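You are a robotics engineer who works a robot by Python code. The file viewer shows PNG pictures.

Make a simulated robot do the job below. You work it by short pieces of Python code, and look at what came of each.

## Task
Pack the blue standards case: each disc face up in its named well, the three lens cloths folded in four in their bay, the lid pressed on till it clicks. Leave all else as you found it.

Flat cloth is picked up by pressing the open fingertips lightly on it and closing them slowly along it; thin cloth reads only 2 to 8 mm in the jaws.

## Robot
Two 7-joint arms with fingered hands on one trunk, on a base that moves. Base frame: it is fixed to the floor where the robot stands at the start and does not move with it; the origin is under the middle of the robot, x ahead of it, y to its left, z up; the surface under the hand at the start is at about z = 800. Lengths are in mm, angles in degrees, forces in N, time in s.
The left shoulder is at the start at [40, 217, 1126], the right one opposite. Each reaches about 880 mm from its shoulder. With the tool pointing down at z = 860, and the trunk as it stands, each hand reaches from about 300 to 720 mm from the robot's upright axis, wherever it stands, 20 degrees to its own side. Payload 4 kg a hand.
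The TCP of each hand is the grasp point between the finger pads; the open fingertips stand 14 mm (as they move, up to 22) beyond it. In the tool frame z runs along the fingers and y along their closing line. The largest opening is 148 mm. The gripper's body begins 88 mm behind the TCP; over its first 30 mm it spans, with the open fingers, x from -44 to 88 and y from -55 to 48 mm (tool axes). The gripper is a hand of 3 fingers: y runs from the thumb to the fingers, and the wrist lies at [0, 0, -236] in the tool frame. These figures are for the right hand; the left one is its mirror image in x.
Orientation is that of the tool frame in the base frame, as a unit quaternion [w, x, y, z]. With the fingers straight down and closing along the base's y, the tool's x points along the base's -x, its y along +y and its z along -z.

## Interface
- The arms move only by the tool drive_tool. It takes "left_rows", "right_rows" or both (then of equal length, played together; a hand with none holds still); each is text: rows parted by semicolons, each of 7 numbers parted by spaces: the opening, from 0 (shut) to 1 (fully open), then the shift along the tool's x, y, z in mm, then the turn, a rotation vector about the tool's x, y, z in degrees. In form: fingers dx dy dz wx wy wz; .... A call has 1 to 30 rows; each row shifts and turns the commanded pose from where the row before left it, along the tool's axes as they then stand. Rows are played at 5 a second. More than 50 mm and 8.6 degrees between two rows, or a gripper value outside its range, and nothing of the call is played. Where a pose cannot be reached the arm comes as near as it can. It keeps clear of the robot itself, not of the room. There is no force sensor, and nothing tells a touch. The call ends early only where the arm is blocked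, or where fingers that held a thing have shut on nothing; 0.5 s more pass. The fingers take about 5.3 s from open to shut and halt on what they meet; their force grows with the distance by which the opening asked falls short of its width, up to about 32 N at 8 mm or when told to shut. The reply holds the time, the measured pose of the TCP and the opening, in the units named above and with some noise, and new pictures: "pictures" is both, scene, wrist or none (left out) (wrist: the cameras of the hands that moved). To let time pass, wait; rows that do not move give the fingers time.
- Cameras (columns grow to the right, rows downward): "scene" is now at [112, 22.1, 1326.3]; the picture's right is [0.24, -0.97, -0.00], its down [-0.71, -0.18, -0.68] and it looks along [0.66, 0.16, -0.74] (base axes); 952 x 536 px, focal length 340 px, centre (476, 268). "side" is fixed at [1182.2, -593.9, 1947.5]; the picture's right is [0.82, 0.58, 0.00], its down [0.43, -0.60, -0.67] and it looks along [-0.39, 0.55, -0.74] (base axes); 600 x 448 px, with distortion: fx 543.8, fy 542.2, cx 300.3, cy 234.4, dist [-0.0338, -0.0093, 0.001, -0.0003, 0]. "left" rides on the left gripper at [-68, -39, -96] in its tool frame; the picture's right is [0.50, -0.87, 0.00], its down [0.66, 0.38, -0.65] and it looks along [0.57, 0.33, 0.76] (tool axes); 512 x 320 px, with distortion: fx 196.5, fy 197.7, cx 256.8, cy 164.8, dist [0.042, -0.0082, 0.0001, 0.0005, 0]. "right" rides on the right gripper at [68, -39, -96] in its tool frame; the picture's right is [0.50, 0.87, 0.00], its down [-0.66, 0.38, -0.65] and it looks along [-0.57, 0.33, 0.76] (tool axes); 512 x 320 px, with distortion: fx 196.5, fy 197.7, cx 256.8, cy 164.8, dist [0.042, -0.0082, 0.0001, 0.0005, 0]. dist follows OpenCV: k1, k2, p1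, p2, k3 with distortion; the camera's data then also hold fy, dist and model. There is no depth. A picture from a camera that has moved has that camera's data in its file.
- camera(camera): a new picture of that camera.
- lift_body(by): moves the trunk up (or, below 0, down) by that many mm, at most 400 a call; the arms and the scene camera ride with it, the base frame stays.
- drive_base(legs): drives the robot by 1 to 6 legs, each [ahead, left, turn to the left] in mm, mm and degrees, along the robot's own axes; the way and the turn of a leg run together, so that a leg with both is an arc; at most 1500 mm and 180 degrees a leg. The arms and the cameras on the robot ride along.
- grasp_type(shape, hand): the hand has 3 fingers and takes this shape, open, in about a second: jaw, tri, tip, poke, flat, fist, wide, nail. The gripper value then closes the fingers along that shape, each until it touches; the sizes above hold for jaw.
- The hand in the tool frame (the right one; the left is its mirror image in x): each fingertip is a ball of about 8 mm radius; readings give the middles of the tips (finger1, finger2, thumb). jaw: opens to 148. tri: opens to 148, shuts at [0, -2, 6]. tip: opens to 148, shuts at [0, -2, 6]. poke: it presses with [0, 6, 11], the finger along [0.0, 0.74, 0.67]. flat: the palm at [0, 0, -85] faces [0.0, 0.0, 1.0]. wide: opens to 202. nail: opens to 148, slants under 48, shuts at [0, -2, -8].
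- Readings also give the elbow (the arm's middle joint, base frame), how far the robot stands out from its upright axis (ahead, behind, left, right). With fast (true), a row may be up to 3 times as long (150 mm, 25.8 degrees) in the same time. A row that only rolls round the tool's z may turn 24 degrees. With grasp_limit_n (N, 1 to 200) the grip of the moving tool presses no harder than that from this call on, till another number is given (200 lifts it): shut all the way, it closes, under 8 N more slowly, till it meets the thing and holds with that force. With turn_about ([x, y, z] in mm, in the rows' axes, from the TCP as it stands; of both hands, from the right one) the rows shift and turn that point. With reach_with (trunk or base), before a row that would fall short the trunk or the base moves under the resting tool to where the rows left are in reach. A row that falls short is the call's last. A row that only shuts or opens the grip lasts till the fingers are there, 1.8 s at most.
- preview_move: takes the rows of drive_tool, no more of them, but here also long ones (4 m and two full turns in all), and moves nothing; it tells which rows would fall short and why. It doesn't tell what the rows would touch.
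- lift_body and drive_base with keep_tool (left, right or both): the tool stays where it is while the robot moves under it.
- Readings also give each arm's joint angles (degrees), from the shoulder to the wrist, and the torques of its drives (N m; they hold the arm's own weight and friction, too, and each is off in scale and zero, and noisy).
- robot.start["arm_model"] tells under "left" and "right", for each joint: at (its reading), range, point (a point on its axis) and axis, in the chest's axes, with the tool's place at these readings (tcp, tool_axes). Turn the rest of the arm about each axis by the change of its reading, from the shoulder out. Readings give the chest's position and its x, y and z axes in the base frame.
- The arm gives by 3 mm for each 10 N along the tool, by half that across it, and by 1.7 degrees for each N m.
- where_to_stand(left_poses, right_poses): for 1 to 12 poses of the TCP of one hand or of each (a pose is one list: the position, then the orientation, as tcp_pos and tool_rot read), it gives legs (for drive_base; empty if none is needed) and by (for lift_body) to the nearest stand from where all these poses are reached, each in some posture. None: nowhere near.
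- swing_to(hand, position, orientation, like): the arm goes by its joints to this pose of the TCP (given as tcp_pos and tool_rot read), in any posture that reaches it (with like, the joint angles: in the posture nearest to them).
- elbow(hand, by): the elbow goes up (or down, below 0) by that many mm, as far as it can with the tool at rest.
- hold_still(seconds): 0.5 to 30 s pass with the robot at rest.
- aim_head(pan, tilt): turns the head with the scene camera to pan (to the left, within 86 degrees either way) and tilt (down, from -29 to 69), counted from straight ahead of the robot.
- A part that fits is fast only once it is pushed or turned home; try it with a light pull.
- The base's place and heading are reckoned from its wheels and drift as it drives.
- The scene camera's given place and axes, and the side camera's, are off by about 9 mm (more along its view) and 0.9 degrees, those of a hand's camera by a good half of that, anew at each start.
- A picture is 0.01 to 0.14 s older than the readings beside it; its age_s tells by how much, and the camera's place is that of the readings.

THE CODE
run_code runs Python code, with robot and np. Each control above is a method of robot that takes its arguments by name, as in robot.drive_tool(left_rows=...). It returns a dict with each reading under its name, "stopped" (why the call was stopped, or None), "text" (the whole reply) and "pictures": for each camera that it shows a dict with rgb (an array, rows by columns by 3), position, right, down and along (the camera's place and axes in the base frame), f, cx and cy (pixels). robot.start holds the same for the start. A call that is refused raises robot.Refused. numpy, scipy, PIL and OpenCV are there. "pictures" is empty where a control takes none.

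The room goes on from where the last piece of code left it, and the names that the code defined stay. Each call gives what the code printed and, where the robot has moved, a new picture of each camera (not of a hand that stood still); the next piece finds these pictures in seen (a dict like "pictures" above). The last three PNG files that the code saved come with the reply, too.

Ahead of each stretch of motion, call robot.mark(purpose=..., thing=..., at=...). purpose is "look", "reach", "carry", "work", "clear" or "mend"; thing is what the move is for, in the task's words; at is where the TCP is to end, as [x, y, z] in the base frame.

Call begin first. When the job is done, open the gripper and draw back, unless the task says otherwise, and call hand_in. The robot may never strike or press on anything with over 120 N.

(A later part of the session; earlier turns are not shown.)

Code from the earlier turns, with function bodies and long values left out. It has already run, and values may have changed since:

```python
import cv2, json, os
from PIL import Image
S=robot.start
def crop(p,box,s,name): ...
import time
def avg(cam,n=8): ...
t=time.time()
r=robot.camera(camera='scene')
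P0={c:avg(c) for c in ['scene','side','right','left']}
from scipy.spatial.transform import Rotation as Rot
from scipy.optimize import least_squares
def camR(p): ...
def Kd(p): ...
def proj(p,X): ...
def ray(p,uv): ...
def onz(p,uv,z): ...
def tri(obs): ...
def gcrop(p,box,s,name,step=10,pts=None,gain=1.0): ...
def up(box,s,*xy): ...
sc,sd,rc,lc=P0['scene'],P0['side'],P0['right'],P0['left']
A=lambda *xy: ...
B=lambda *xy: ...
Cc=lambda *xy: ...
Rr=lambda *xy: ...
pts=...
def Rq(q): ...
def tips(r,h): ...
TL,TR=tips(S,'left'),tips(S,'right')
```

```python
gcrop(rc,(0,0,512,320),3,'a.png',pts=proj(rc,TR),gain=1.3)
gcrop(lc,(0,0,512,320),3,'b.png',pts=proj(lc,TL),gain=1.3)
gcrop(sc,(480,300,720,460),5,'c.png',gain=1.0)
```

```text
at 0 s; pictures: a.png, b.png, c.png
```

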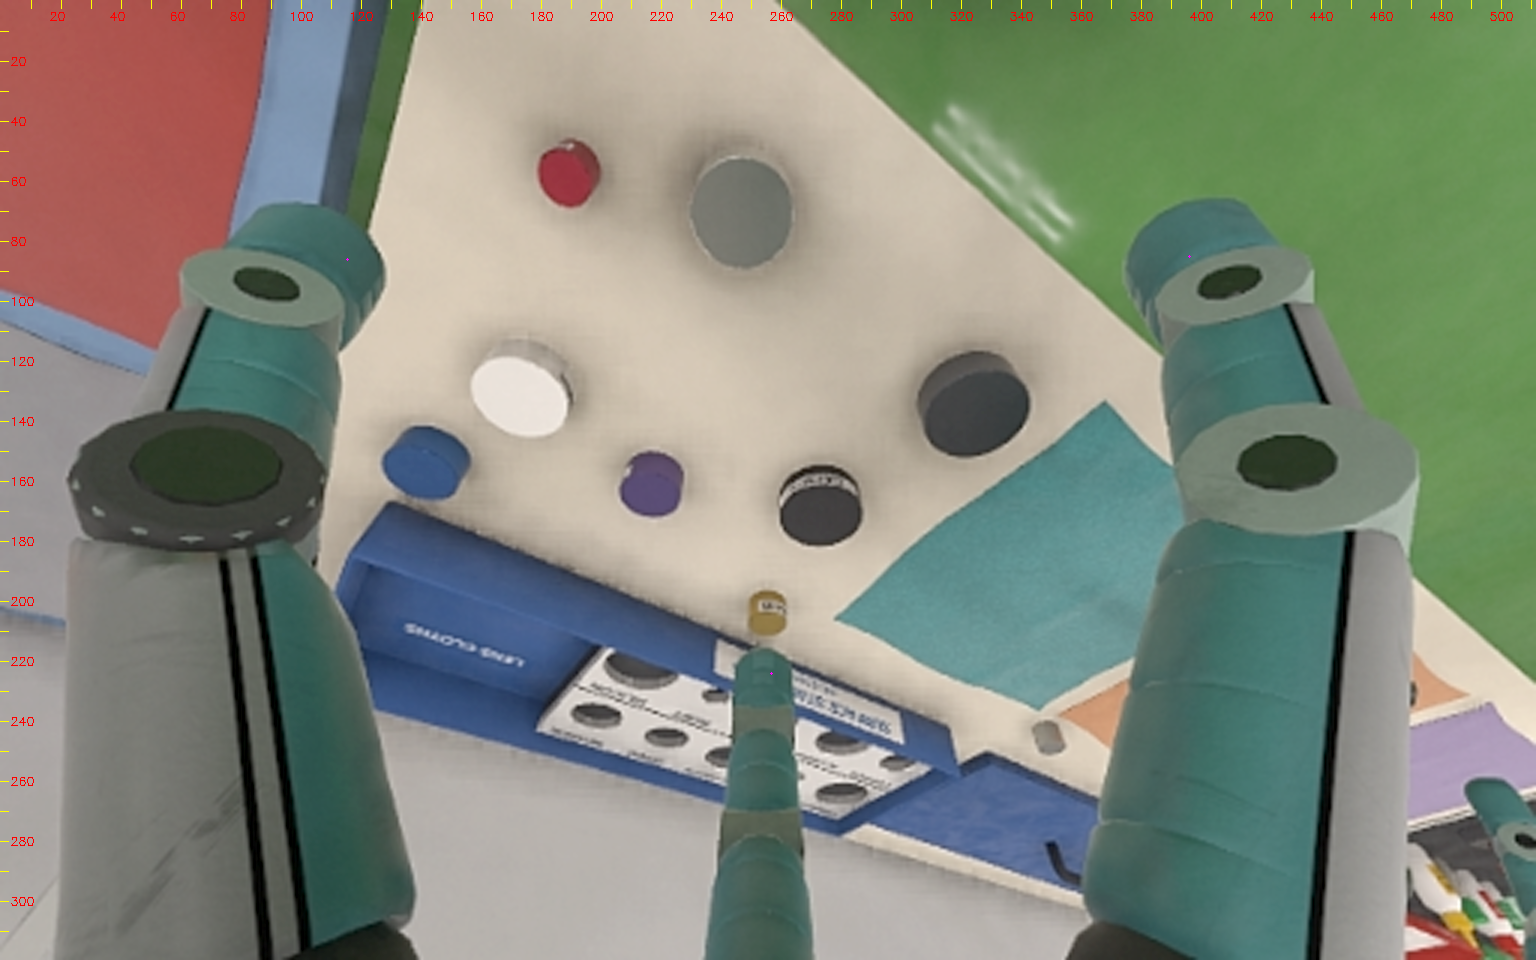

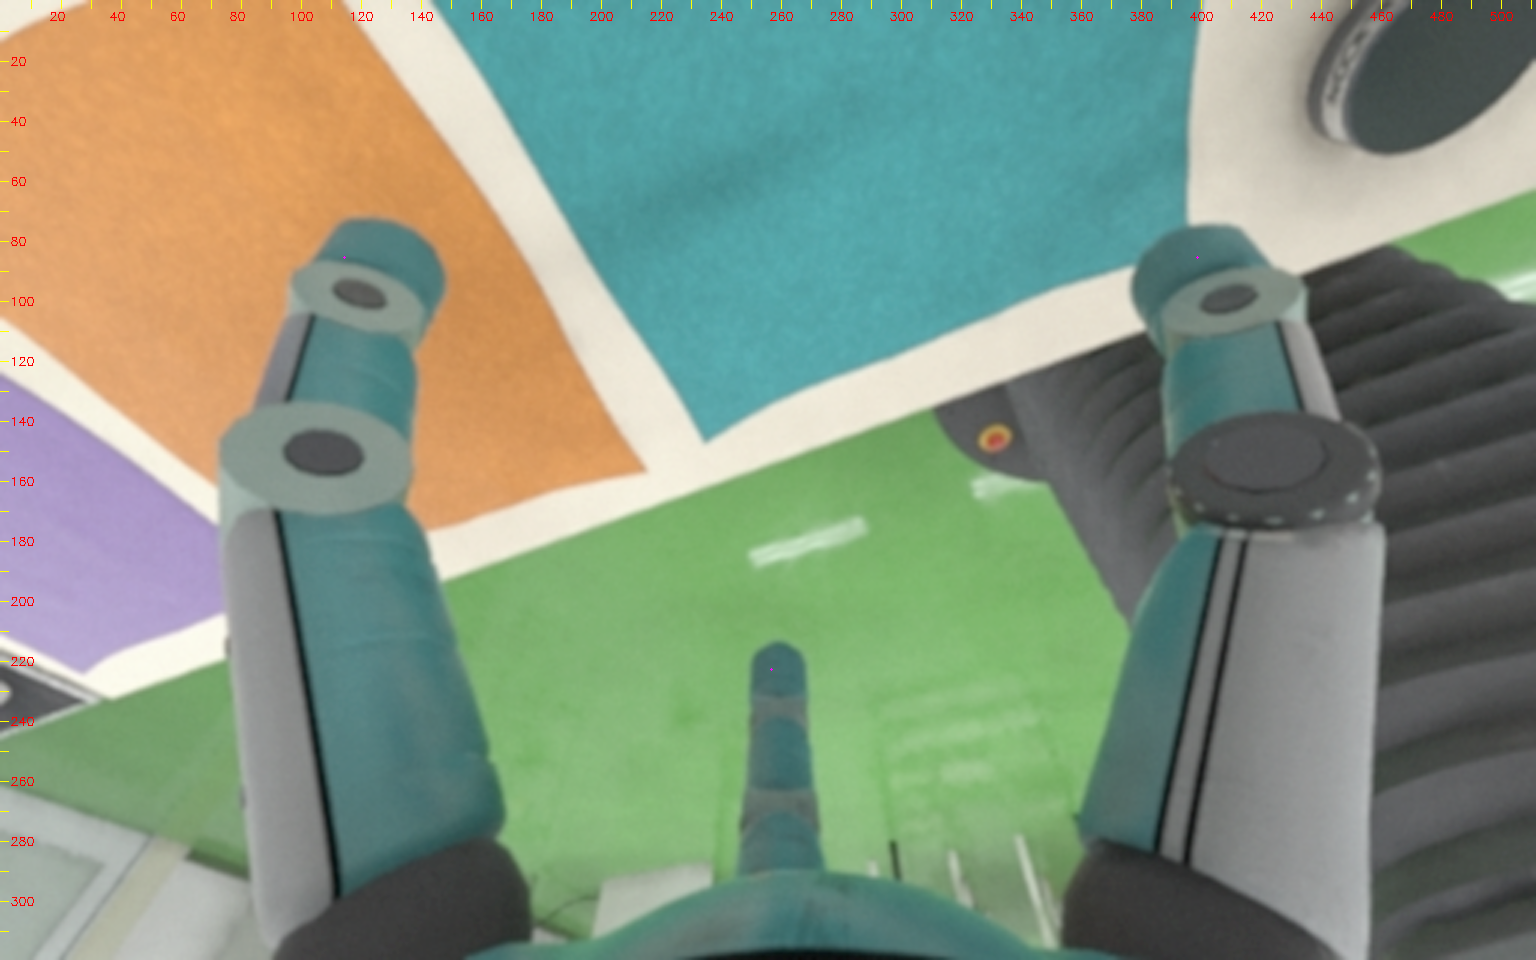

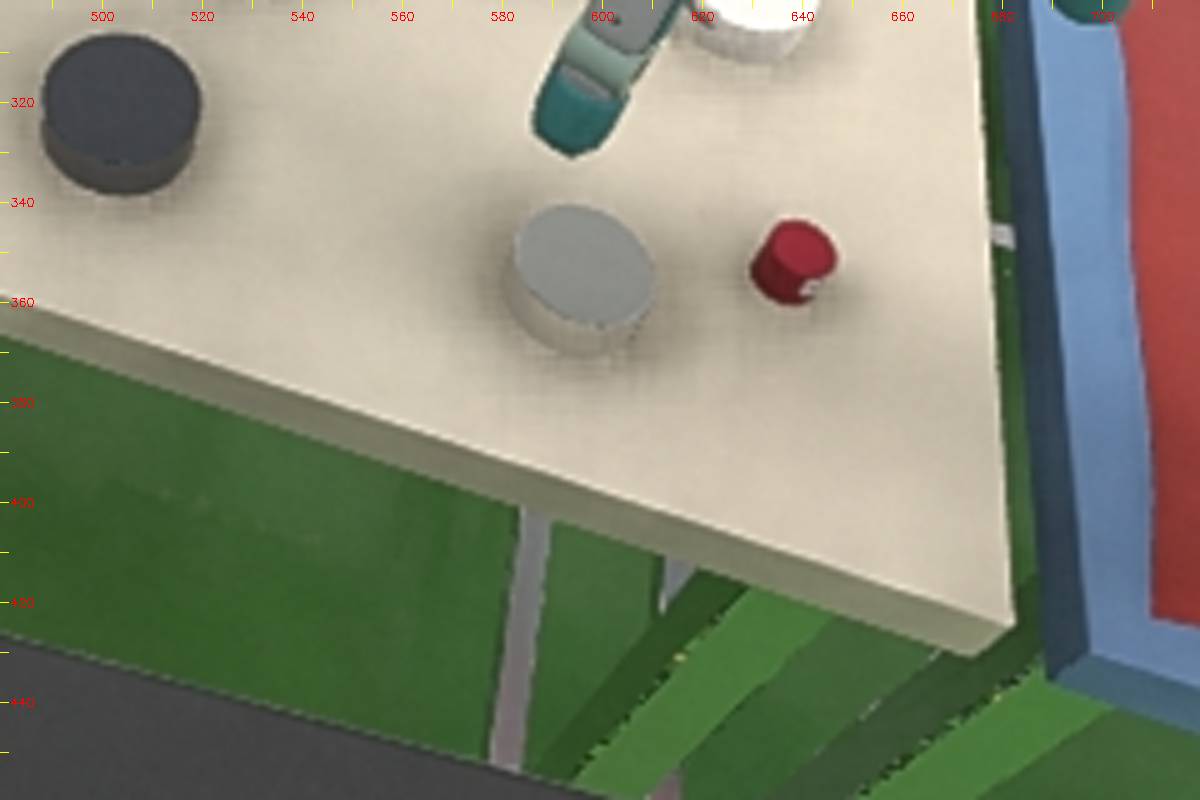

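```python
def corr(p,d):
    """apply mount error d=(tx,ty,tz [cam frame], rx,ry,rz deg [cam frame])"""
    R=camR(p); q=dict(p)
    q['position']=np.array(p['position'],float)+np.array(d[:3])@R
    R2=Rot.from_rotvec(np.radians(d[3:6])).as_matrix().T@R
    q['right'],q['down'],q['along']=R2
    return q
D1=lambda *xy: up((220,90),4,*xy)[0]   # side
D2=lambda *xy: up((90,200),4,*xy)[0]   # side
D3=lambda *xy: up((20,90),4,*xy)[0]
S1=lambda *xy: up((320,150),8,*xy)[0]
S2=lambda *xy: up((570,210),8,*xy)[0]
S3=lambda *xy: up((480,300),5,*xy)[0]
H3=lambda *xy: up((0,0),3,*xy)[0]
cams={'scene':sc,'side':sd,'right':rc,'left':lc}
known=[('scene',TL[0],S1((512,297))),('scene',TL[1],S1((199,683))),('scene',TL[2],S1((915,567))),
('scene',TR[0],S2((193,908))),('scene',TR[1],S2((200,266))),('scene',TR[2],S2((1022,700))),
('side',TL[0],D3((1198,344))),('side',TL[2],D3((997,405))),('side',TR[1],D3((692,604))),('side',TR[2],D3((442,683))),
('right',TR[0],H3((1197,262))),('right',TR[1],H3((764,674))),('right',TR[2],H3((314,264))),
('left',TL[0],H3((383,271))),('left',TL[1],H3((778,668))),('left',TL[2],H3((1194,278)))]
obs={ # name: (zclass, [(cam,uv)])
'teal_nr':('t',[('scene',A((163,774))),('side',D1((35,579))),('right',H3((1105,400)))]),
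'teal_fr':('t',[('scene',A((319,423))),('side',D1((306,768))),('right',H3((834,619)))]),
'teal_fl':('t',[('scene',S1((657,578))),('side',D1((529,551))),('right',H3((1038,711)))]),
'teal_nl':('t',[('scene',Cc((697,566))),('side',D1((264,395))),('left',H3((706,444)))]),
'or_nr':('t',[('scene',Cc((642,554))),('side',D1((296,364))),('left',H3((650,471)))]),
'or_fr':('t',[('scene',S1((583,576))),('side',D1((545,531)))]),
'or_nl':('t',[('scene',Cc((364,449))),('side',D1((504,218))),('right',H3((1469,694)))]),
'or_fl':('t',[('scene',Cc((605,264))),('side',D1((749,362)))]),
'pu_nr':('t',[('scene',Cc((329,446))),('side',D1((517,201))),('right',H3((1492,702)))]),
'pu_nl':('t',[('scene',Cc((85,370))),('side',D1((683,71))),('left',H3((85,676)))]),
'pu_fl':('t',[('scene',Cc((347,208))),('side',D1((928,186)))]),
'pu_fr':('t',[('scene',Cc((565,260))),('side',D1((769,335)))]),
'tab_nr':('t0',[('scene',S3((1015,624))),('side',D2((91,449)))]),
'tab_nl':('t0',[('scene',Cc((31,393))),('side',D1((666,50))),('left',H3((111,699)))]),
'case_nl':('c',[('scene',A((48,218))),('side',D2((1094,155))),('right',H3((959,775)))]),
'case_fl':('c',[('scene',A((153,80))),('side',D2((1322,293))),('right',H3((840,835)))]),
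'case_nr':('c',[('side',D2((528,692))),('right',H3((350,552)))]),
'case_fr':('c',[('side',D2((773,903)))]),
'lid_nr':('l',[('scene',S1((714,388))),('side',D1((650,581)))]),
'lid_fr':('l',[('scene',S1((958,101))),('side',D1((883,724)))]),
'lid_nl':('l',[('scene',Cc((419,146))),('side',D1((1032,220)))]),
'lid_fl':('l',[('scene',Cc((556,67))),('side',D1((1247,325)))]),
'copper':('d',[('scene',S1((66,314))),('side',D1((750,385)))]),
'steel':('d',[('scene',S1((583,470))),('side',D1((580,520)))]),
}
for k in ['ruby','alu','si','gran','purple','white','blue','brass']:
    obs[k]=('d',[(c,o[1]) for c,o in zip(['scene','side','right'],pts[k])])
names=list(obs); zc=['t0','c','l','d']
z0={'t0':800,'c':850,'l':812,'d':822}
def unpack(x):
    dc={c:x[6*i:6*i+6] for i,c in enumerate(cams)}
    z=dict(zip(zc,x[24:28])); z['t']=z['t0']+1.5
    X={n:np.r_[x[28+2*i:30+2*i],z[obs[n][0]]] for i,n in enumerate(names)}
    return dc,z,X
def res(x):
    dc,z,X=unpack(x); cc={c:corr(cams[c],dc[c]) for c in cams}; r=[]
    for c,P,uv in known: r+=list((proj(cc[c],P)[0]-uv)/(2.0 if c in('left','right') else 0.8))
    for n in names:
        for c,uv in obs[n][1]: r+=list((proj(cc[c],X[n])[0]-uv)/0.5)
    for c in cams:
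        s=1 if c in('scene','side') else .6
        r+=list(dc[c]/(s*np.array([6,6,10,.6,.6,.6])))
    return np.array(r)
x0=np.r_[np.zeros(24),[z0[k] for k in zc]]
for n in names:
    c,uv=obs[n][1][0]; x0=np.r_[x0,onz(cams[c],uv,z0.get(obs[n][0],800))[0][:2]]
sol=least_squares(res,x0,loss='soft_l1')
DC,Z,X0=unpack(sol.x)
for c in DC: print(c,np.round(DC[c],2))
print(Z)
cc={c:corr(cams[c],DC[c]) for c in cams}
for n in names: print(n,X0[n],[ (c,np.round(proj(cc[c],X0[n])[0]-uv,1)) for c,uv in obs[n][1]])
for c,P,uv in known: print(c,proj(cc[c],P)[0]-uv)
```

```text
scene [ 6.8 -1.3  0.4  1.   0.2 -0.8]
side [ 2.8  0.7  5.2 -0.8  0.2 -0.3]
right [ 2.1 -2.2  3.5 -0.3 -0.   0.2]
left [-2.5 -0.6 -4.7  0.3 -0.1 -0.4]
{'t0': np.float64(799.1398121759004), 'c': np.float64(849.7126194973205), 'l': np.float64(813.2564217826695), 'd': np.float64(819.8538843679916), 't': np.float64(800.6398121759004)}
teal_nr [437.3 121.7 800.6] [('scene', array([-0. ,  0.2])), ('side', array([-0. ,  0.3])), ('right', array([0.1, 0.2]))]
teal_fr [686.6 100.4 800.6] [('scene', array([ 0.4, -0.3])), ('side', array([-0.1, -0.3])), ('right', array([0.2, 0.1]))]
teal_fl [705.7 348.7 800.6] [('scene', array([0.1, 0.3])), ('side', array([0.5, 0.1])), ('right', array([ 0.1, -0.3]))]
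teal_nl [454.9 368.3 800.6] [('scene', array([-0.1,  0.1])), ('side', array([-0. , -0.2])), ('left', array([ 0. , -0.3]))]
or_nr [454.8 408.4 800.6] [('scene', array([-0.1,  0. ])), ('side', array([-0.3,  0.2])), ('left', array([-0.1, -0.1]))]
or_fr [702.6 371.7 800.6] [('scene', array([ 0. , -0.2])), ('side', array([-0.1, -0.1]))]
or_nl [490.6 654.  800.6] [('scene', array([0.2, 0. ])), ('side', array([0.1, 0.1])), ('right', array([0.3, 0.2]))]
or_fl [737.9 617.7 800.6] [('scene', array([0.1, 0.2])), ('side', array([ 0.1, -0.1]))]
pu_nr [486.4 681.  800.6] [('scene', array([-0.2,  0.1])), ('side', array([ 0. , -0.3])), ('right', array([-0.4, -0.4]))]
pu_nl [508.  924.  800.6] [('scene', array([0.1, 0.1])), ('side', array([-0.3, -0.1])), ('left', array([-0.2,  0.2]))]
pu_fl [756.6 901.7 800.6] [('scene', array([ 0. , -0.3])), ('side', array([-0.2, -0.1]))]
pu_fr [735.1 655.4 800.6] [('scene', array([ 0.1, -0. ])), ('side', array([-0. , -0.3]))]
tab_nr [ 369.6 -244.4  799.1] [('scene', array([-0.1,  0.1])), ('side', array([0.1, 0.2]))]
tab_nl [480.  945.3 799.1] [('scene', array([-0.1, -0.9])), ('side', array([0., 0.])), ('left', array([ 0.3, -0.1]))]
case_nl [770.6 290.6 849.7] [('scene', array([-0.1, -0.1])), ('side', array([-0.1,  0.2])), ('right', array([ 0. , -0.1]))]
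case_fl [947.8 276.2 849.7] [('scene', array([-0.1, -0.1])), ('side', array([-0.1, -0.2])), ('right', array([-0.3,  0.3]))]
case_nr [ 721.3 -227.7  849.7] [('side', array([-0.1,  0.2])), ('right', array([ 0.1, -0.1]))]
case_fr [ 901.3 -244.4  849.7] [('side', array([ 0., -0.]))]
lid_nr [791.8 363.3 813.3] [('scene', array([ 0.1, -0.9])), ('side', array([-0.3, -0.2]))]
lid_fr [980.7 343.5 813.3] [('scene', array([0.2, 0.2])), ('side', array([ 0.1, -0.2]))]
lid_nl [851.7 893.7 813.3] [('scene', array([-0.1,  0.3])), ('side', array([0.1, 0.3]))]
lid_fl [1041.6  870.9  813.3] [('scene', array([-0.3, -0.1])), ('side', array([-0. ,  0.6]))]
copper [758.6 575.2 819.9] [('scene', array([0.1, 1. ])), ('side', array([ 0.3, -0.1]))]
steel [726.6 379.1 819.9] [('scene', array([-0. ,  0.5])), ('side', array([0.2, 0.1]))]
ruby [ 472.1 -183.3  819.9] [('scene', array([-0.2, -0.2])), ('side', array([ 0. , -0.1])), ('right', array([-0.2, -0.2]))]
alu [ 446.3 -112.2  819.9] [('scene', array([-0.1,  0.2])), ('side', array([-0.1, -0.1])), ('right', array([-0.1,  0.1]))]
si [473.8  50.4 819.9] [('scene', array([-0.1,  0.2])), ('side', array([-0.1,  0.4])), ('right', array([0.1, 0.2]))]
gran [580.9  17.7 819.9] [('scene', array([ 0.1, -0. ])), ('side', array([-0.2,  0.2])), ('right', array([0.3, 0.3]))]
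purple [617.4 -85.2 819.9] [('scene', array([ 0.4, -0.3])), ('side', array([-0.3, -0.1])), ('right', array([0.3, 0.2]))]
white [ 587.5 -173.2  819.9] [('scene', array([-0.4, -0.1])), ('side', array([-0.1,  0.2])), ('right', array([-0.1, -0.1]))]
blue [ 669.8 -209.5  819.9] [('scene', array([ 0.2, -0.7])), ('side', array([ 0.2, -0.6])), ('right', array([-0.1, -0.3]))]
brass [695.6  42.7 819.9] [('scene', array([-0. ,  0.3])), ('side', array([ 0.2, -0. ])), ('right', array([-0.1,  0. ]))]
scene [-0.3 -0.3]
scene [ 0.5 -0.1]
scene [-0.7 -0.4]
scene [ 0.6 -0.1]
scene [ 0.6 -0.1]
scene [-0.8  0.5]
side [0.1 0.2]
side [0.5 0.2]
side [-0.2 -0.4]
side [ 0.9 -0. ]
right [-2.  -1.9]
right [0.4 2.1]
right [ 0.8 -0.6]
left [-0.1  0.8]
left [0.4 0.8]
left [ 0.  -0.1]
at 0 s; pictures: none, as the robot has not moved
```

```python
def ortho(p,z,xr,yr,s=3,name=None,grid=50):
    # view from above: up = +x, left = +y
    xs=np.arange(xr[1],xr[0],-1/s); ys=np.arange(yr[1],yr[0],-1/s)
    XX,YY=np.meshgrid(xs,ys,indexing='ij')
    uv=proj(p,np.c_[XX.ravel(),YY.ravel(),np.full(XX.size,z)]).astype(np.float32)
    im=cv2.remap(p['rgb'],uv[:,0].reshape(XX.shape),uv[:,1].reshape(XX.shape),cv2.INTER_CUBIC)
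    if grid:
        for x in range(int(np.ceil(xr[0]/grid)*grid),int(xr[1]),grid):
            Y=int((xr[1]-x)*s); cv2.line(im,(0,Y),(12,Y),(255,255,0),1); cv2.putText(im,str(x),(14,Y+4),0,.45,(255,0,0),1)
            for y in range(int(np.ceil(yr[0]/grid)*grid),int(yr[1]),grid):
                cv2.drawMarker(im,(int((yr[1]-y)*s),Y),(255,255,0),cv2.MARKER_CROSS,5,1)
        for y in range(int(np.ceil(yr[0]/grid)*grid),int(yr[1]),grid):
            X=int((yr[1]-y)*s); cv2.line(im,(X,0),(X,12),(255,255,0),1); cv2.putText(im,str(y),(X-14,26),0,.45,(255,0,0),1)
    if name: Image.fromarray(im).save(name)
    return im
wl={'granite':((176,149),(1213,301)),'brass':((273,168),(1151,365)),'alu':((374,189),(1086,435)),'oxide':((480,210),(1017,509)),'nitride':((587,232),(944,586)),'ruby':((449,286),(905,429)),'steel':((337,263),(975,360))}
for k,(a,b) in wl.items():
    print(k,tri([(cc['scene'],A(a)),(cc['side'],D2(b))]))
i1=ortho(cc['side'],832,(700,970),(-260,310),2.5)
i2=ortho(cc['scene'],832,(700,970),(-260,310),2.5)
Image.fromarray(np.vstack([i1,i2])).save('a.png')
ortho(cc['side'],820,(380,780),(-260,120),3,'b.png')
ortho(cc['side'],800,(250,1080),(-300,1000),1.1,'c.png',grid=100)
for z in (1000,950,900,850):
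    print(z,onz(cc['scene'],[(300,505),(348,445),(388,417),(430,416),(500,430),(600,458),(660,490),(690,530)],z)[:,:2].round().tolist())
```

```text
granite (array([890.7, 242.9, 833.5]), [array([0.2, 0.2]), array([ 0.2, -0.2])])
brass (array([884. , 174.7, 834.6]), [array([0.1, 0.1]), array([ 0.1, -0.1])])
alu (array([878. , 106.2, 834.1]), [array([0.1, 0.1]), array([ 0.1, -0.1])])
oxide (array([872.1,  36.8, 834.4]), [array([0., 0.]), array([ 0., -0.])])
nitride (array([865.6, -31.2, 834.2]), [array([0.1, 0.1]), array([ 0.1, -0.1])])
ruby (array([786.2,  44.8, 835.1]), [array([0., 0.]), array([ 0., -0.])])
steel (array([792.3, 113.8, 834.3]), [array([0.1, 0.1]), array([ 0.1, -0.1])])
1000 [[130.0, 160.0], [179.0, 145.0], [210.0, 121.0], [221.0, 84.0], [225.0, 18.0], [224.0, -71.0], [212.0, -119.0], [190.0, -139.0]]
950 [[132.0, 182.0], [189.0, 165.0], [225.0, 138.0], [237.0, 94.0], [242.0, 18.0], [241.0, -84.0], [227.0, -140.0], [202.0, -162.0]]
900 [[134.0, 205.0], [199.0, 185.0], [239.0, 154.0], [253.0, 105.0], [259.0, 18.0], [258.0, -98.0], [242.0, -160.0], [213.0, -186.0]]
850 [[137.0, 227.0], [208.0, 205.0], [254.0, 170.0], [270.0, 115.0], [276.0, 19.0], [275.0, -111.0], [257.0, -181.0], [225.0, -209.0]]
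at 0 s; pictures: a.png, b.png, c.png
```

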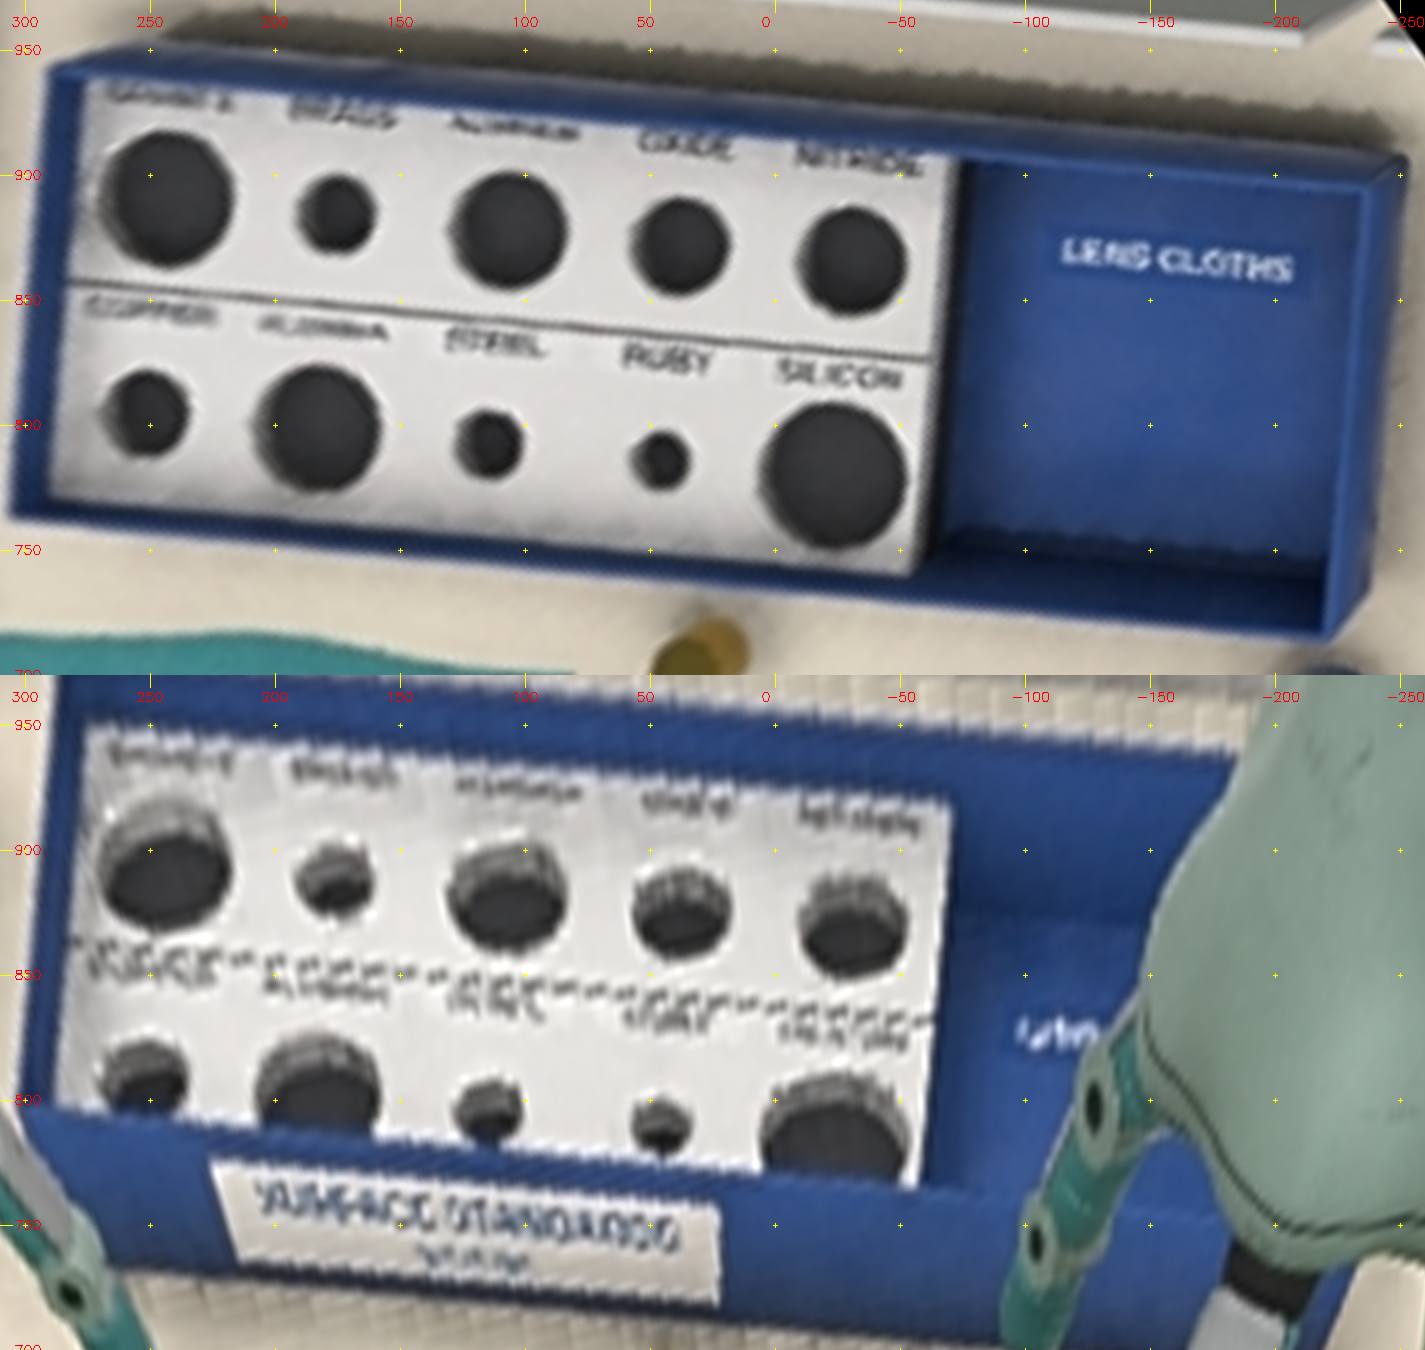

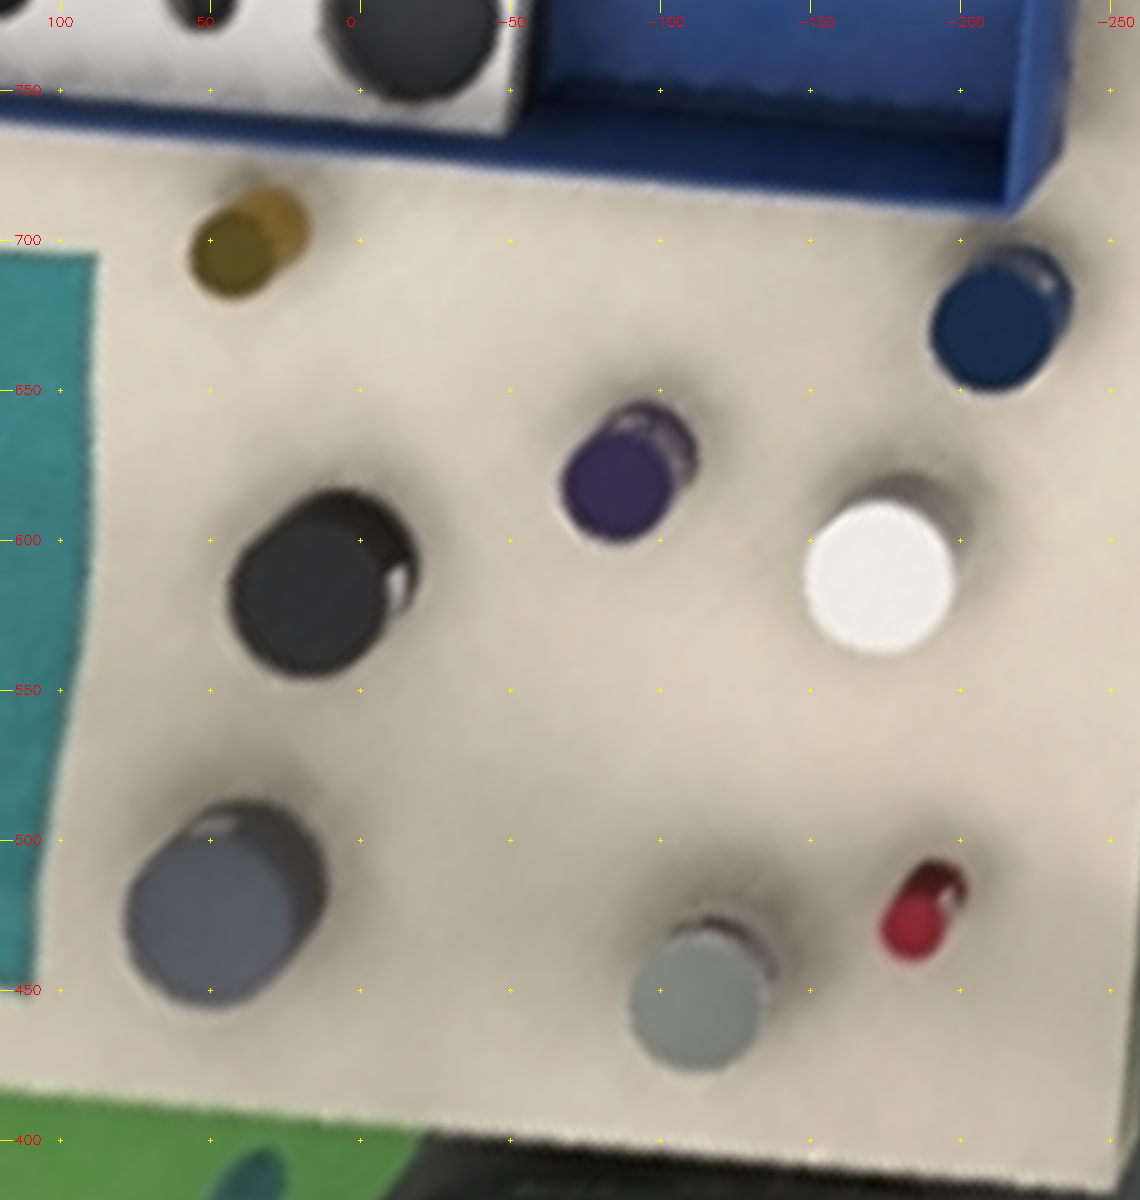

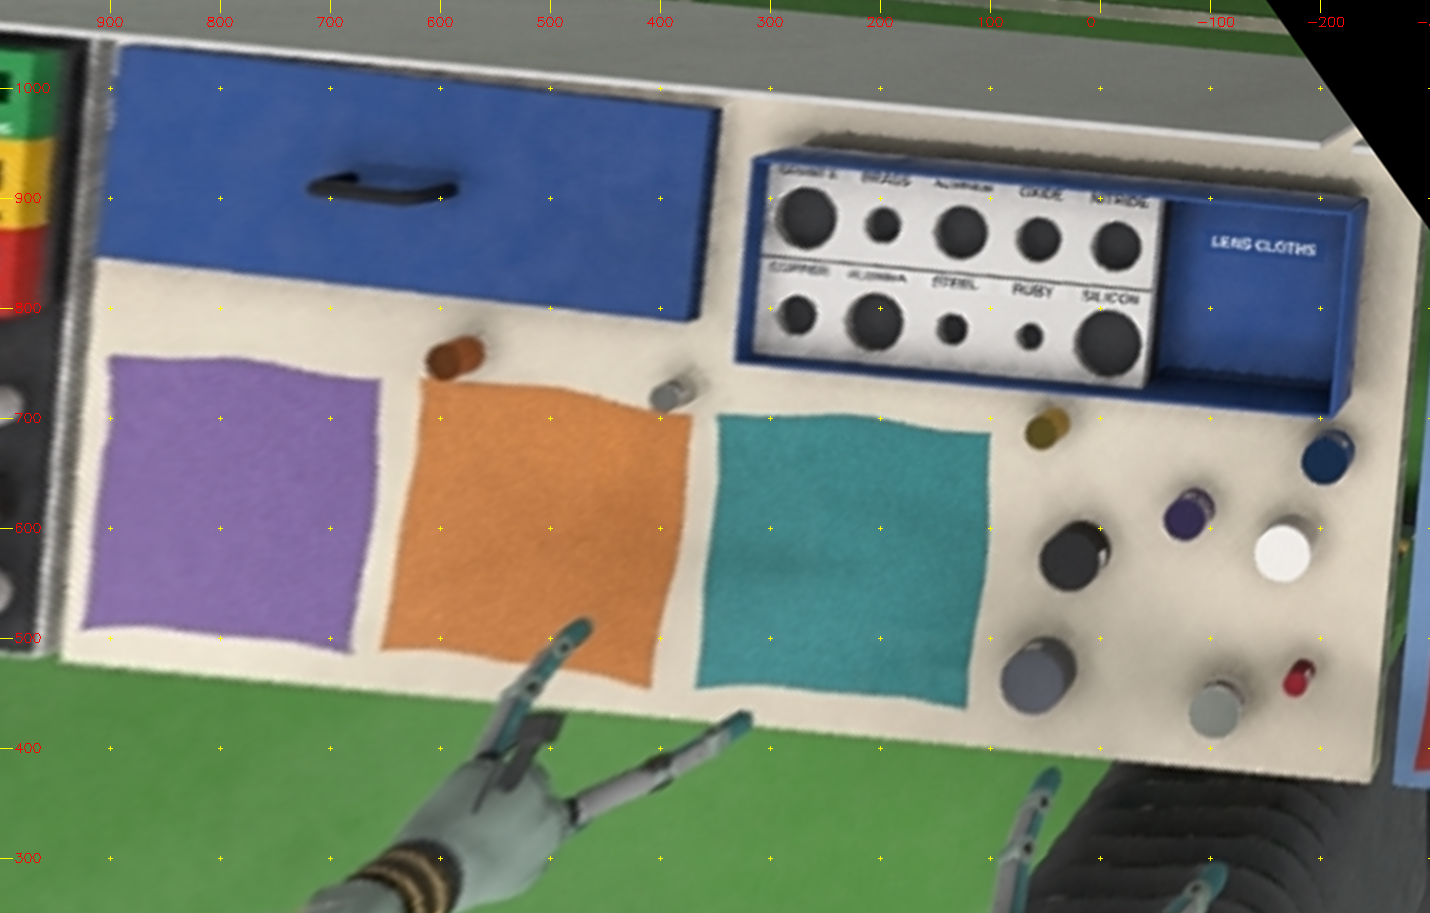

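```python
def unwrap(p,c,r,s=6,z0=797,z1=823):
    a0=np.arctan2(p['position'][1]-c[1],p['position'][0]-c[0])
    n=int(np.pi*r*s); an=a0+np.linspace(-np.pi/2,np.pi/2,n); zs=np.arange(z1,z0,-1/s)
    AA,ZZ=np.meshgrid(an,zs)
    uv=proj(p,np.c_[c[0]+r*np.cos(AA.ravel()),c[1]+r*np.sin(AA.ravel()),ZZ.ravel()]).astype(np.float32)
    return cv2.remap(p['rgb'],uv[:,0].reshape(AA.shape),uv[:,1].reshape(AA.shape),cv2.INTER_CUBIC)
def stack(ims,ax=0):
    o=1-ax; m=max(i.shape[o] for i in ims)
    return np.concatenate([np.pad(i,[(0,m-i.shape[0] if o==0 else 3),(0,m-i.shape[1] if o==1 else 3),(0,0)]) for i in ims],ax)
dia=dict(ruby=22,steel=25,brass=29,copper=33,purple=37,blue=41,alu=45,white=49,gran=53,si=57)
Image.fromarray(stack([unwrap(cc[c],X0[n],dia[n]/2) for c,n in [('left','si'),('right','gran'),('scene','gran'),('right','brass'),('scene','brass'),('side','purple')]])).save('a.png')
# arm model
AM=S['arm_model']
def fk(h,q,full=False):
    m=AM[h]; R=np.eye(3); t=np.zeros(3); P=[];Ax=[]
    for i in range(7):
        a=np.array(m['axis'][i]);a=a/np.linalg.norm(a);p=np.array(m['point'][i])
        P.append(R@p+t);Ax.append(R@a)
        Ri=Rot.from_rotvec(a*np.radians(q[i]-m['at'][i])).as_matrix()
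        t=R@(p-Ri@p)+t; R=R@Ri
    pos=R@np.array(m['tcp'])+t; Rt=R@np.array(m['tool_axes']).T
    return (pos,Rt,np.array(P),np.array(Ax)) if full else (pos,Rt)
def ik(h,pos,Rt,q0,it=120,ez=None):
    q=np.array(q0,float); rg=np.array(AM[h]['range'])
    for k in range(it):
        p,R,P,Ax=fk(h,q,True)
        e=np.r_[pos-p,200*Rot.from_matrix(Rt@R.T).as_rotvec()]
        if np.linalg.norm(e)<.05: break
        J=np.r_[np.cross(Ax,p-P).T,200*Ax.T]
        e=e*min(1,80/np.linalg.norm(e))
        dq=J.T@np.linalg.solve(J@J.T+100*np.eye(6),e)
        q=np.clip(q+np.degrees(dq),rg[:,0]+1,rg[:,1]-1)
    p,R,P,Ax=fk(h,q,True)
    return q,np.linalg.norm(np.r_[pos-p,200*Rot.from_matrix(Rt@R.T).as_rotvec()]),P[3]
RD=np.diag([-1.,1,-1])
def Rz(a): return Rot.from_euler('z',a,degrees=True).as_matrix()
def down(yaw): return Rz(yaw)@RD
def chk(h,base,pos,Rt,q0=None,cz=1125):
    Rb=Rz(base[2]); c=np.array([base[0],base[1],cz])+Rb@[6,1,0]
    return ik(h,Rb.T@(np.array(pos)-c),Rb.T@Rt,AM[h]['at'] if q0 is None else q0)
W=dict(gran=(890.7,242.9),brass=(884,174.7),alu=(878,106.2),purple=(872.1,36.8),blue=(865.6,-31.2),copper=(805,251),white=(798.6,182),steel=(792.3,113.8),ruby=(786.2,44.8),si=(780,-23.6))
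for base in [(150,300,40),(150,340,35)]:
    print(base)
    for n in W:
        for nm,P in(('disc',np.r_[X0[n][:2],828]),('well',np.r_[W[n],856])):
            q,e,el=chk('right',base,P,down(base[2])); print(n,nm,q,round(e,1),el)
def qof(R):
    q=Rot.from_matrix(R).as_quat(); return [q[3],q[0],q[1],q[2]]
print(robot.where_to_stand(right_poses=[list(np.r_[W[n],860])+qof(down(30)) for n in ['gran','blue']]+[list(np.r_[X0[n][:2],830])+qof(down(30)) for n in ['ruby','copper','blue','si']])['text'])
```

```text
(150, 300, 40)
gran disc [  99.2  122.2 -109.   136.8 -134.3  104.3   73.1] 0.0 [-131.7 -541.5  -37.2]
gran well [  97.8   58.1 -112.5   64.6 -107.1   93.    66.7] 0.0 [ 250.5 -512.8   19.8]
brass disc [ 106.8  105.5 -114.5  116.1 -129.5  102.3   70. ] 0.0 [ -29.9 -576.4  -32.2]
brass well [ 100.7   66.8 -114.8   69.4 -108.5   93.    62.9] 0.0 [ 202.8 -542.2   20.3]
alu disc [  55.5  146.  -113.   136.1 -112.6   47.1   66. ] 2.3 [-209.5 -444.5  152.5]
alu well [ 103.9   74.4 -117.2   70.7 -110.    93.9   56.4] 0.0 [ 158.1 -561.9   17.7]
purple disc [ 101.   128.5 -104.9  117.8 -132.9  106.7   46.6] 0.0 [-164.2 -521.2  -46.9]
purple well [ 107.6   80.9 -119.6   68.8 -112.    95.7   47.6] 0.0 [ 118.5 -573.8   12. ]
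blue disc [ 103.3  124.2 -102.7   86.6 -131.5  106.9   19.3] 0.0 [-139.9 -535.6  -48.3]
blue well [ 111.1   86.1 -121.5   63.9 -114.1   97.9   37.2] 0.0 [  87.5 -579.8    4.5]
copper disc [  89.4   18.  -105.    51.3 -108.6   93.4   94.5] 0.0 [ 390.9 -302.6   -8.9]
copper well [ 100.9   66.8 -112.3   91.9 -113.8   93.2   85.9] 0.0 [ 203.2 -541.9   22.5]
white disc [  98.4  136.6 -101.4  108.1 -130.8  105.    29.2] 0.0 [-206.6 -489.7  -41.9]
white well [ 104.4   76.5 -114.7   95.8 -116.3   95.    79.8] 0.0 [ 146.3 -565.9   16.9]
steel disc [  93.7   52.1 -107.6   99.6 -116.5   89.8  110.7] 0.0 [ 281.7 -487.8    8.8]
steel well [ 108.4   85.6 -116.6   97.  -119.7   98.4   70.9] 0.0 [  90.6 -579.4    5.4]
ruby disc [  63.7  146.  -110.8  120.1 -101.7   57.3   42.2] 7.9 [-227.8 -444.8  117.3]
ruby well [ 111.9   94.2 -116.5   95.4 -124.5  103.6   59.2] 0.0 [  39.6 -583.4  -11.8]
si disc [  85.8  129.9 -110.5  143.  -140.    95.2   92.1] 111.4 [-178.3 -515.4    4.7]
si well [ 113.1  101.2 -113.7   91.3 -129.4  108.6   46.2] 0.0 [  -1.  -580.8  -28. ]
(150, 340, 35)
gran disc [ 101.5  119.3 -109.7  131.8 -133.8  105.1   70.6] 0.0 [-114.  -549.5  -40.8]
gran well [  96.7   54.2 -111.8   60.6 -106.3   93.3   66.5] 0.0 [ 270.6 -497.1   18.2]
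brass disc [ 107.3  101.5 -115.8  111.3 -127.4  100.3   70. ] 0.0 [  -5.8 -580.5  -25.9]
brass well [  99.    62.4 -113.9   64.5 -107.    93.    62.3] 0.0 [ 227.7 -528.1   19.8]
alu disc [  74.6  146.  -106.6  130.2 -117.    74.    52.1] 7.1 [-244.2 -445.4   67.5]
alu well [ 101.4   69.3 -116.2   64.7 -107.5   93.3   55.5] 0.0 [ 188.6 -549.3   18.9]
purple disc [ 103.7  123.3 -106.3  111.8 -133.1  107.5   45.3] 0.0 [-134.7 -538.2  -50. ]
purple well [ 103.8   74.8 -118.7   61.4 -107.7   94.    46.5] 0.0 [ 155.8 -562.8   16.2]
blue disc [ 106.7  117.  -105.6   78.1 -131.3  106.7   18.4] 0.0 [ -96.6 -555.8  -47.9]
blue well [ 105.9   78.5 -121.6   54.7 -106.7   94.7   35.8] 0.0 [ 133.3 -570.    12.9]
copper disc [  89.6   17.3 -104.6   55.2 -109.5   93.2   99.2] 0.0 [ 392.  -298.    -7.7]
copper well [ 100.1   64.  -111.7   89.4 -113.    92.9   86.3] 0.0 [ 219.  -533.2   23.1]
white disc [ 101.   130.1 -102.2  101.1 -131.7  106.6   28.1] 0.0 [-172.7 -515.4  -47.3]
white well [ 103.2   73.1 -114.1   92.4 -114.8   94.1   79.9] 0.0 [ 166.2 -558.8   19.5]
steel disc [  93.5   50.7 -107.3   99.6 -116.6   89.9  112.1] 0.0 [ 288.4 -481.6    8.4]
steel well [ 106.8   81.5 -116.3   92.7 -117.2   96.5   71.1] 0.0 [ 115.4 -574.5   11.5]
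ruby disc [  89.8  146.  -102.   113.5 -123.4   94.6   28.8] 6.4 [-251.6 -445.8   -5.9]
ruby well [ 110.6   89.2 -117.6   90.2 -120.7  100.2   60. ] 0.0 [  69.5 -582.    -1. ]
si disc [  89.7  128.3 -109.6  143.  -137.5   97.7   86.9] 71.3 [-169.3 -521.5   -9.4]
si well [ 113.4   95.3 -117.    84.9 -124.7  104.4   47.4] 0.0 [  33.6 -583.3  -14.8]
legs: [[225.0, 375.0, 0.0], [0.0, 0.0, 60.0]]
by: -200.0
at 0 s; pictures: scene, side, a.png
```

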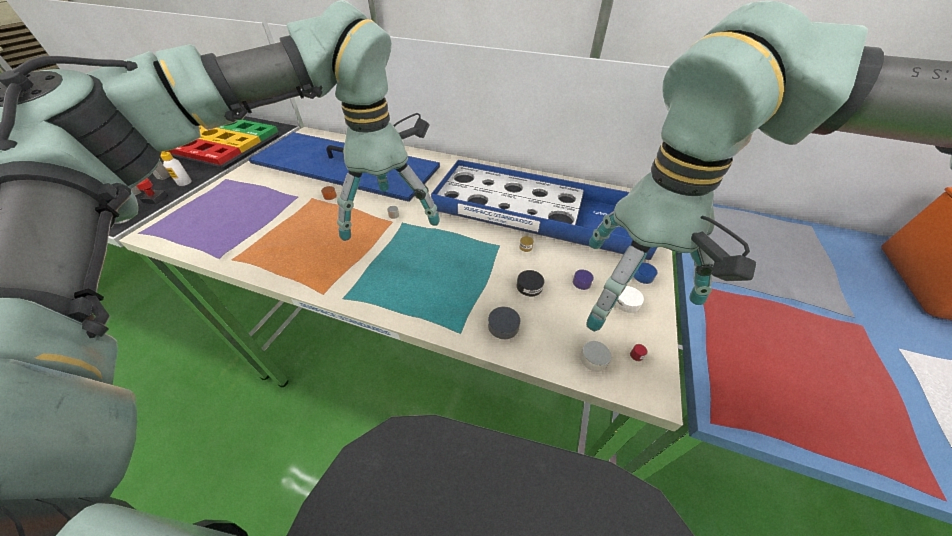

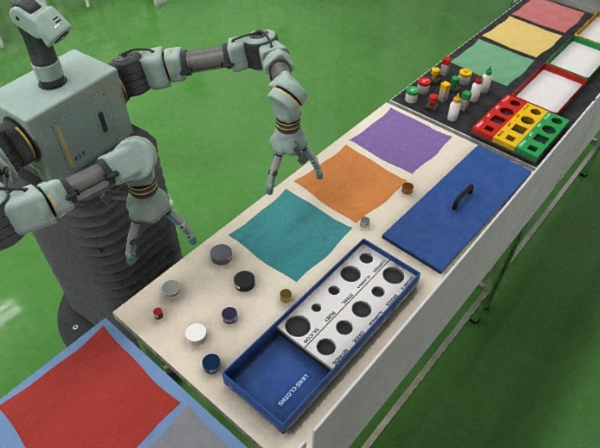

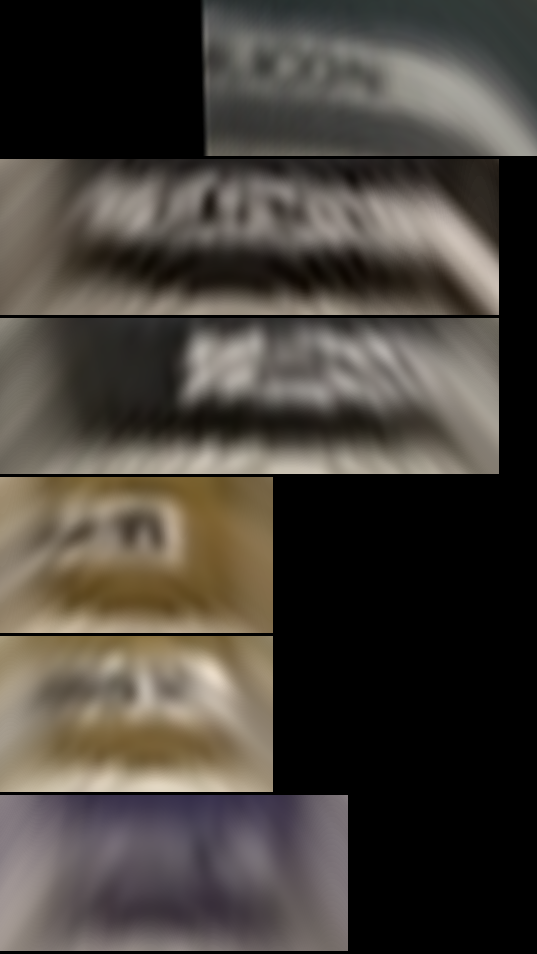

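```python
def support(p,uv):
    v=ray(p,uv)[0]; d=v[:2]/np.linalg.norm(v[:2]); n=np.array([-d[1],d[0]]); s=n@p['position'][:2]
    if s<0: n=-n;s=-s
    t=-(p['position'][:2]@d)/np.linalg.norm(v[:2])
    return round(np.degrees(np.arctan2(n[1],n[0]))),round(s),'z~',round(p['position'][2]+t*v[2])
for uv in [(545,200),(570,340),(615,540),(645,660),(50,570),(130,720),(210,868),(150,900)]: print('side',uv,support(cc['side'],D3(uv)))
for uv in [(1050,485),(1128,622),(1390,245),(1470,275),(1530,305)]: print('left',uv,support(cc['left'],H3(uv)))
for z in (1000,975,950,925,900):
    print(z,onz(cc['scene'],[(300,505),(348,445),(388,417),(430,416),(500,430),(600,458),(660,490),(690,530)],z)[:,:2].round().tolist(), onz(cc['side'],[D3((545,195)),D3((485,152)),D3((450,140))],z)[:,:2].round().tolist())
```

```text
side (545, 200) (54, 225, 'z~', 959)
side (570, 340) (54, 218, 'z~', 824)
side (615, 540) (54, 215, 'z~', 599)
side (645, 660) (54, 215, 'z~', 440)
side (50, 570) (-108, 193, 'z~', 764)
side (130, 720) (-108, 193, 'z~', 586)
side (210, 868) (-108, 194, 'z~', 379)
side (150, 900) (-106, 248, 'z~', 389)
left (1050, 485) (96, 169, 'z~', 459)
left (1128, 622) (96, 168, 'z~', 683)
left (1390, 245) (-49, 223, 'z~', 482)
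left (1470, 275) (-48, 226, 'z~', 564)
left (1530, 305) (-49, 223, 'z~', 618)
1000 [[130.0, 160.0], [179.0, 145.0], [210.0, 121.0], [221.0, 84.0], [225.0, 18.0], [224.0, -71.0], [212.0, -119.0], [190.0, -139.0]] [[173.0, 153.0], [103.0, 162.0], [73.0, 158.0]]
975 [[131.0, 171.0], [184.0, 155.0], [217.0, 130.0], [229.0, 89.0], [234.0, 18.0], [233.0, -78.0], [220.0, -129.0], [196.0, -150.0]] [[146.0, 172.0], [75.0, 182.0], [43.0, 178.0]]
950 [[132.0, 182.0], [189.0, 165.0], [225.0, 138.0], [237.0, 94.0], [242.0, 18.0], [241.0, -84.0], [227.0, -140.0], [202.0, -162.0]] [[119.0, 192.0], [46.0, 202.0], [14.0, 197.0]]
925 [[133.0, 193.0], [194.0, 175.0], [232.0, 146.0], [245.0, 100.0], [251.0, 18.0], [250.0, -91.0], [235.0, -150.0], [208.0, -174.0]] [[93.0, 212.0], [17.0, 222.0], [-16.0, 217.0]]
900 [[134.0, 205.0], [199.0, 185.0], [239.0, 154.0], [253.0, 105.0], [259.0, 18.0], [258.0, -98.0], [242.0, -160.0], [213.0, -186.0]] [[66.0, 231.0], [-11.0, 242.0], [-45.0, 237.0]]
at 0 s; pictures: none, as the robot has not moved
```

```python
def row(o,p0,R0,p1,R1):
    d=R0.T@(np.array(p1)-p0); w=np.degrees(Rot.from_matrix(R0.T@R1).as_rotvec())
    return f"{o:.4f} "+" ".join(f"{v:.3f}" for v in np.r_[d,w])
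last=S
def pose(h,r=None):
    r=r or last
    return np.array(r[h+'_tcp_pos'],float),Rq(r[h+'_tool_rot'])
def prev(h,wps,base=None,dz=0):
    p,R=pose(h); rows=[]
    cur=last['robot x, y, heading']
    for P,Rt in wps:
        P=np.array(P,float)
        if base is not None:
            Rb=Rz(cur[2]-base[2]); P=Rb@(P-[base[0],base[1],dz])+[cur[0],cur[1],0]; Rt=Rb@Rt
        rows.append(row(1,p,R,P,Rt)); p,R=P,Rt
    return robot.preview_move(**{h+'_rows':';'.join(rows)})
def stand(y,th,gap=262):
    return ((390.6-gap+0.0925*y)/0.9957,y,th)
b=stand(300,25); print(b)
r=prev('right',[(np.r_[X0['alu'][:2],880],down(25)),(np.r_[X0['alu'][:2],828],down(25))],b); print({k:v for k,v in r.items()})
r=prev('right',[(np.r_[W['gran'],890],down(25)),(np.r_[W['gran'],856],down(25))],b); print(r['text'])
r=prev('right',[(np.r_[X0['si'][:2],880],down(25)),(np.r_[X0['si'][:2],828],down(25))],b); print(r['text'])
r=prev('right',[(np.r_[X0['copper'][:2],880],down(25)),(np.r_[X0['copper'][:2],828],down(25))],b); print(r['text'])
```

```text
(157.02520839610327, 300, 25)
{'stopped': None, 'text': 'right hand would fall short: row 1, 2 (row 1: joint 4 at its end (1 is at the shoulder); short by 320.0 mm and 0.0 degrees; another posture of the arm reaches the last pose; with reach_with the robot looks for a place from which the rows are in reach)\nright fingertips at the last pose, as now bent (base frame): [[16.0, -455.0, 823.0], [158.0, -455.0, 823.0], [88.0, -578.0, 823.0]]', 'right hand would fall short': 'row 1, 2 (row 1: joint 4 at its end (1 is at the shoulder); short by 320.0 mm and 0.0 degrees; another posture of the arm reaches the last pose; with reach_with the robot looks for a place from which the rows are in reach)', 'right fingertips at the last pose, as now bent (base frame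)': [[16.0, -455.0, 823.0], [158.0, -455.0, 823.0], [88.0, -578.0, 823.0]], 'pictures': {}}
every row is in reach
right fingertips at the last pose, as now bent (base frame): [[569.0, -320.0, 851.0], [711.0, -319.0, 851.0], [640.0, -443.0, 851.0]]
right hand would fall short: row 1, 2 (row 1: joint 4 at its end (1 is at the shoulder); short by 181.0 mm and 0.0 degrees; the last pose is in reach with the trunk moved by 150.0 mm; with reach_with the robot looks for a place from which the rows are in reach)
right fingertips at the last pose, as now bent (base frame): [[110.0, -319.0, 823.0], [252.0, -319.0, 823.0], [181.0, -442.0, 823.0]]
right hand would fall short: row 1, 2 (row 1: the arm is stretched; short by 10.0 mm and 0.0 degrees; no clear posture reaches the last pose from here; it does with the base 100.0 mm ahead and 0.0 to the left; it does with the tool turned by [21.0, -21.0, 0.0] degrees about the base axes; with reach_with the robot looks for a place from which the rows are in reach)
right fingertips at the last pose, as now bent (base frame): [[589.0, 37.0, 823.0], [731.0, 38.0, 823.0], [660.0, -86.0, 823.0]]
at 0 s; pictures: scene, side
```

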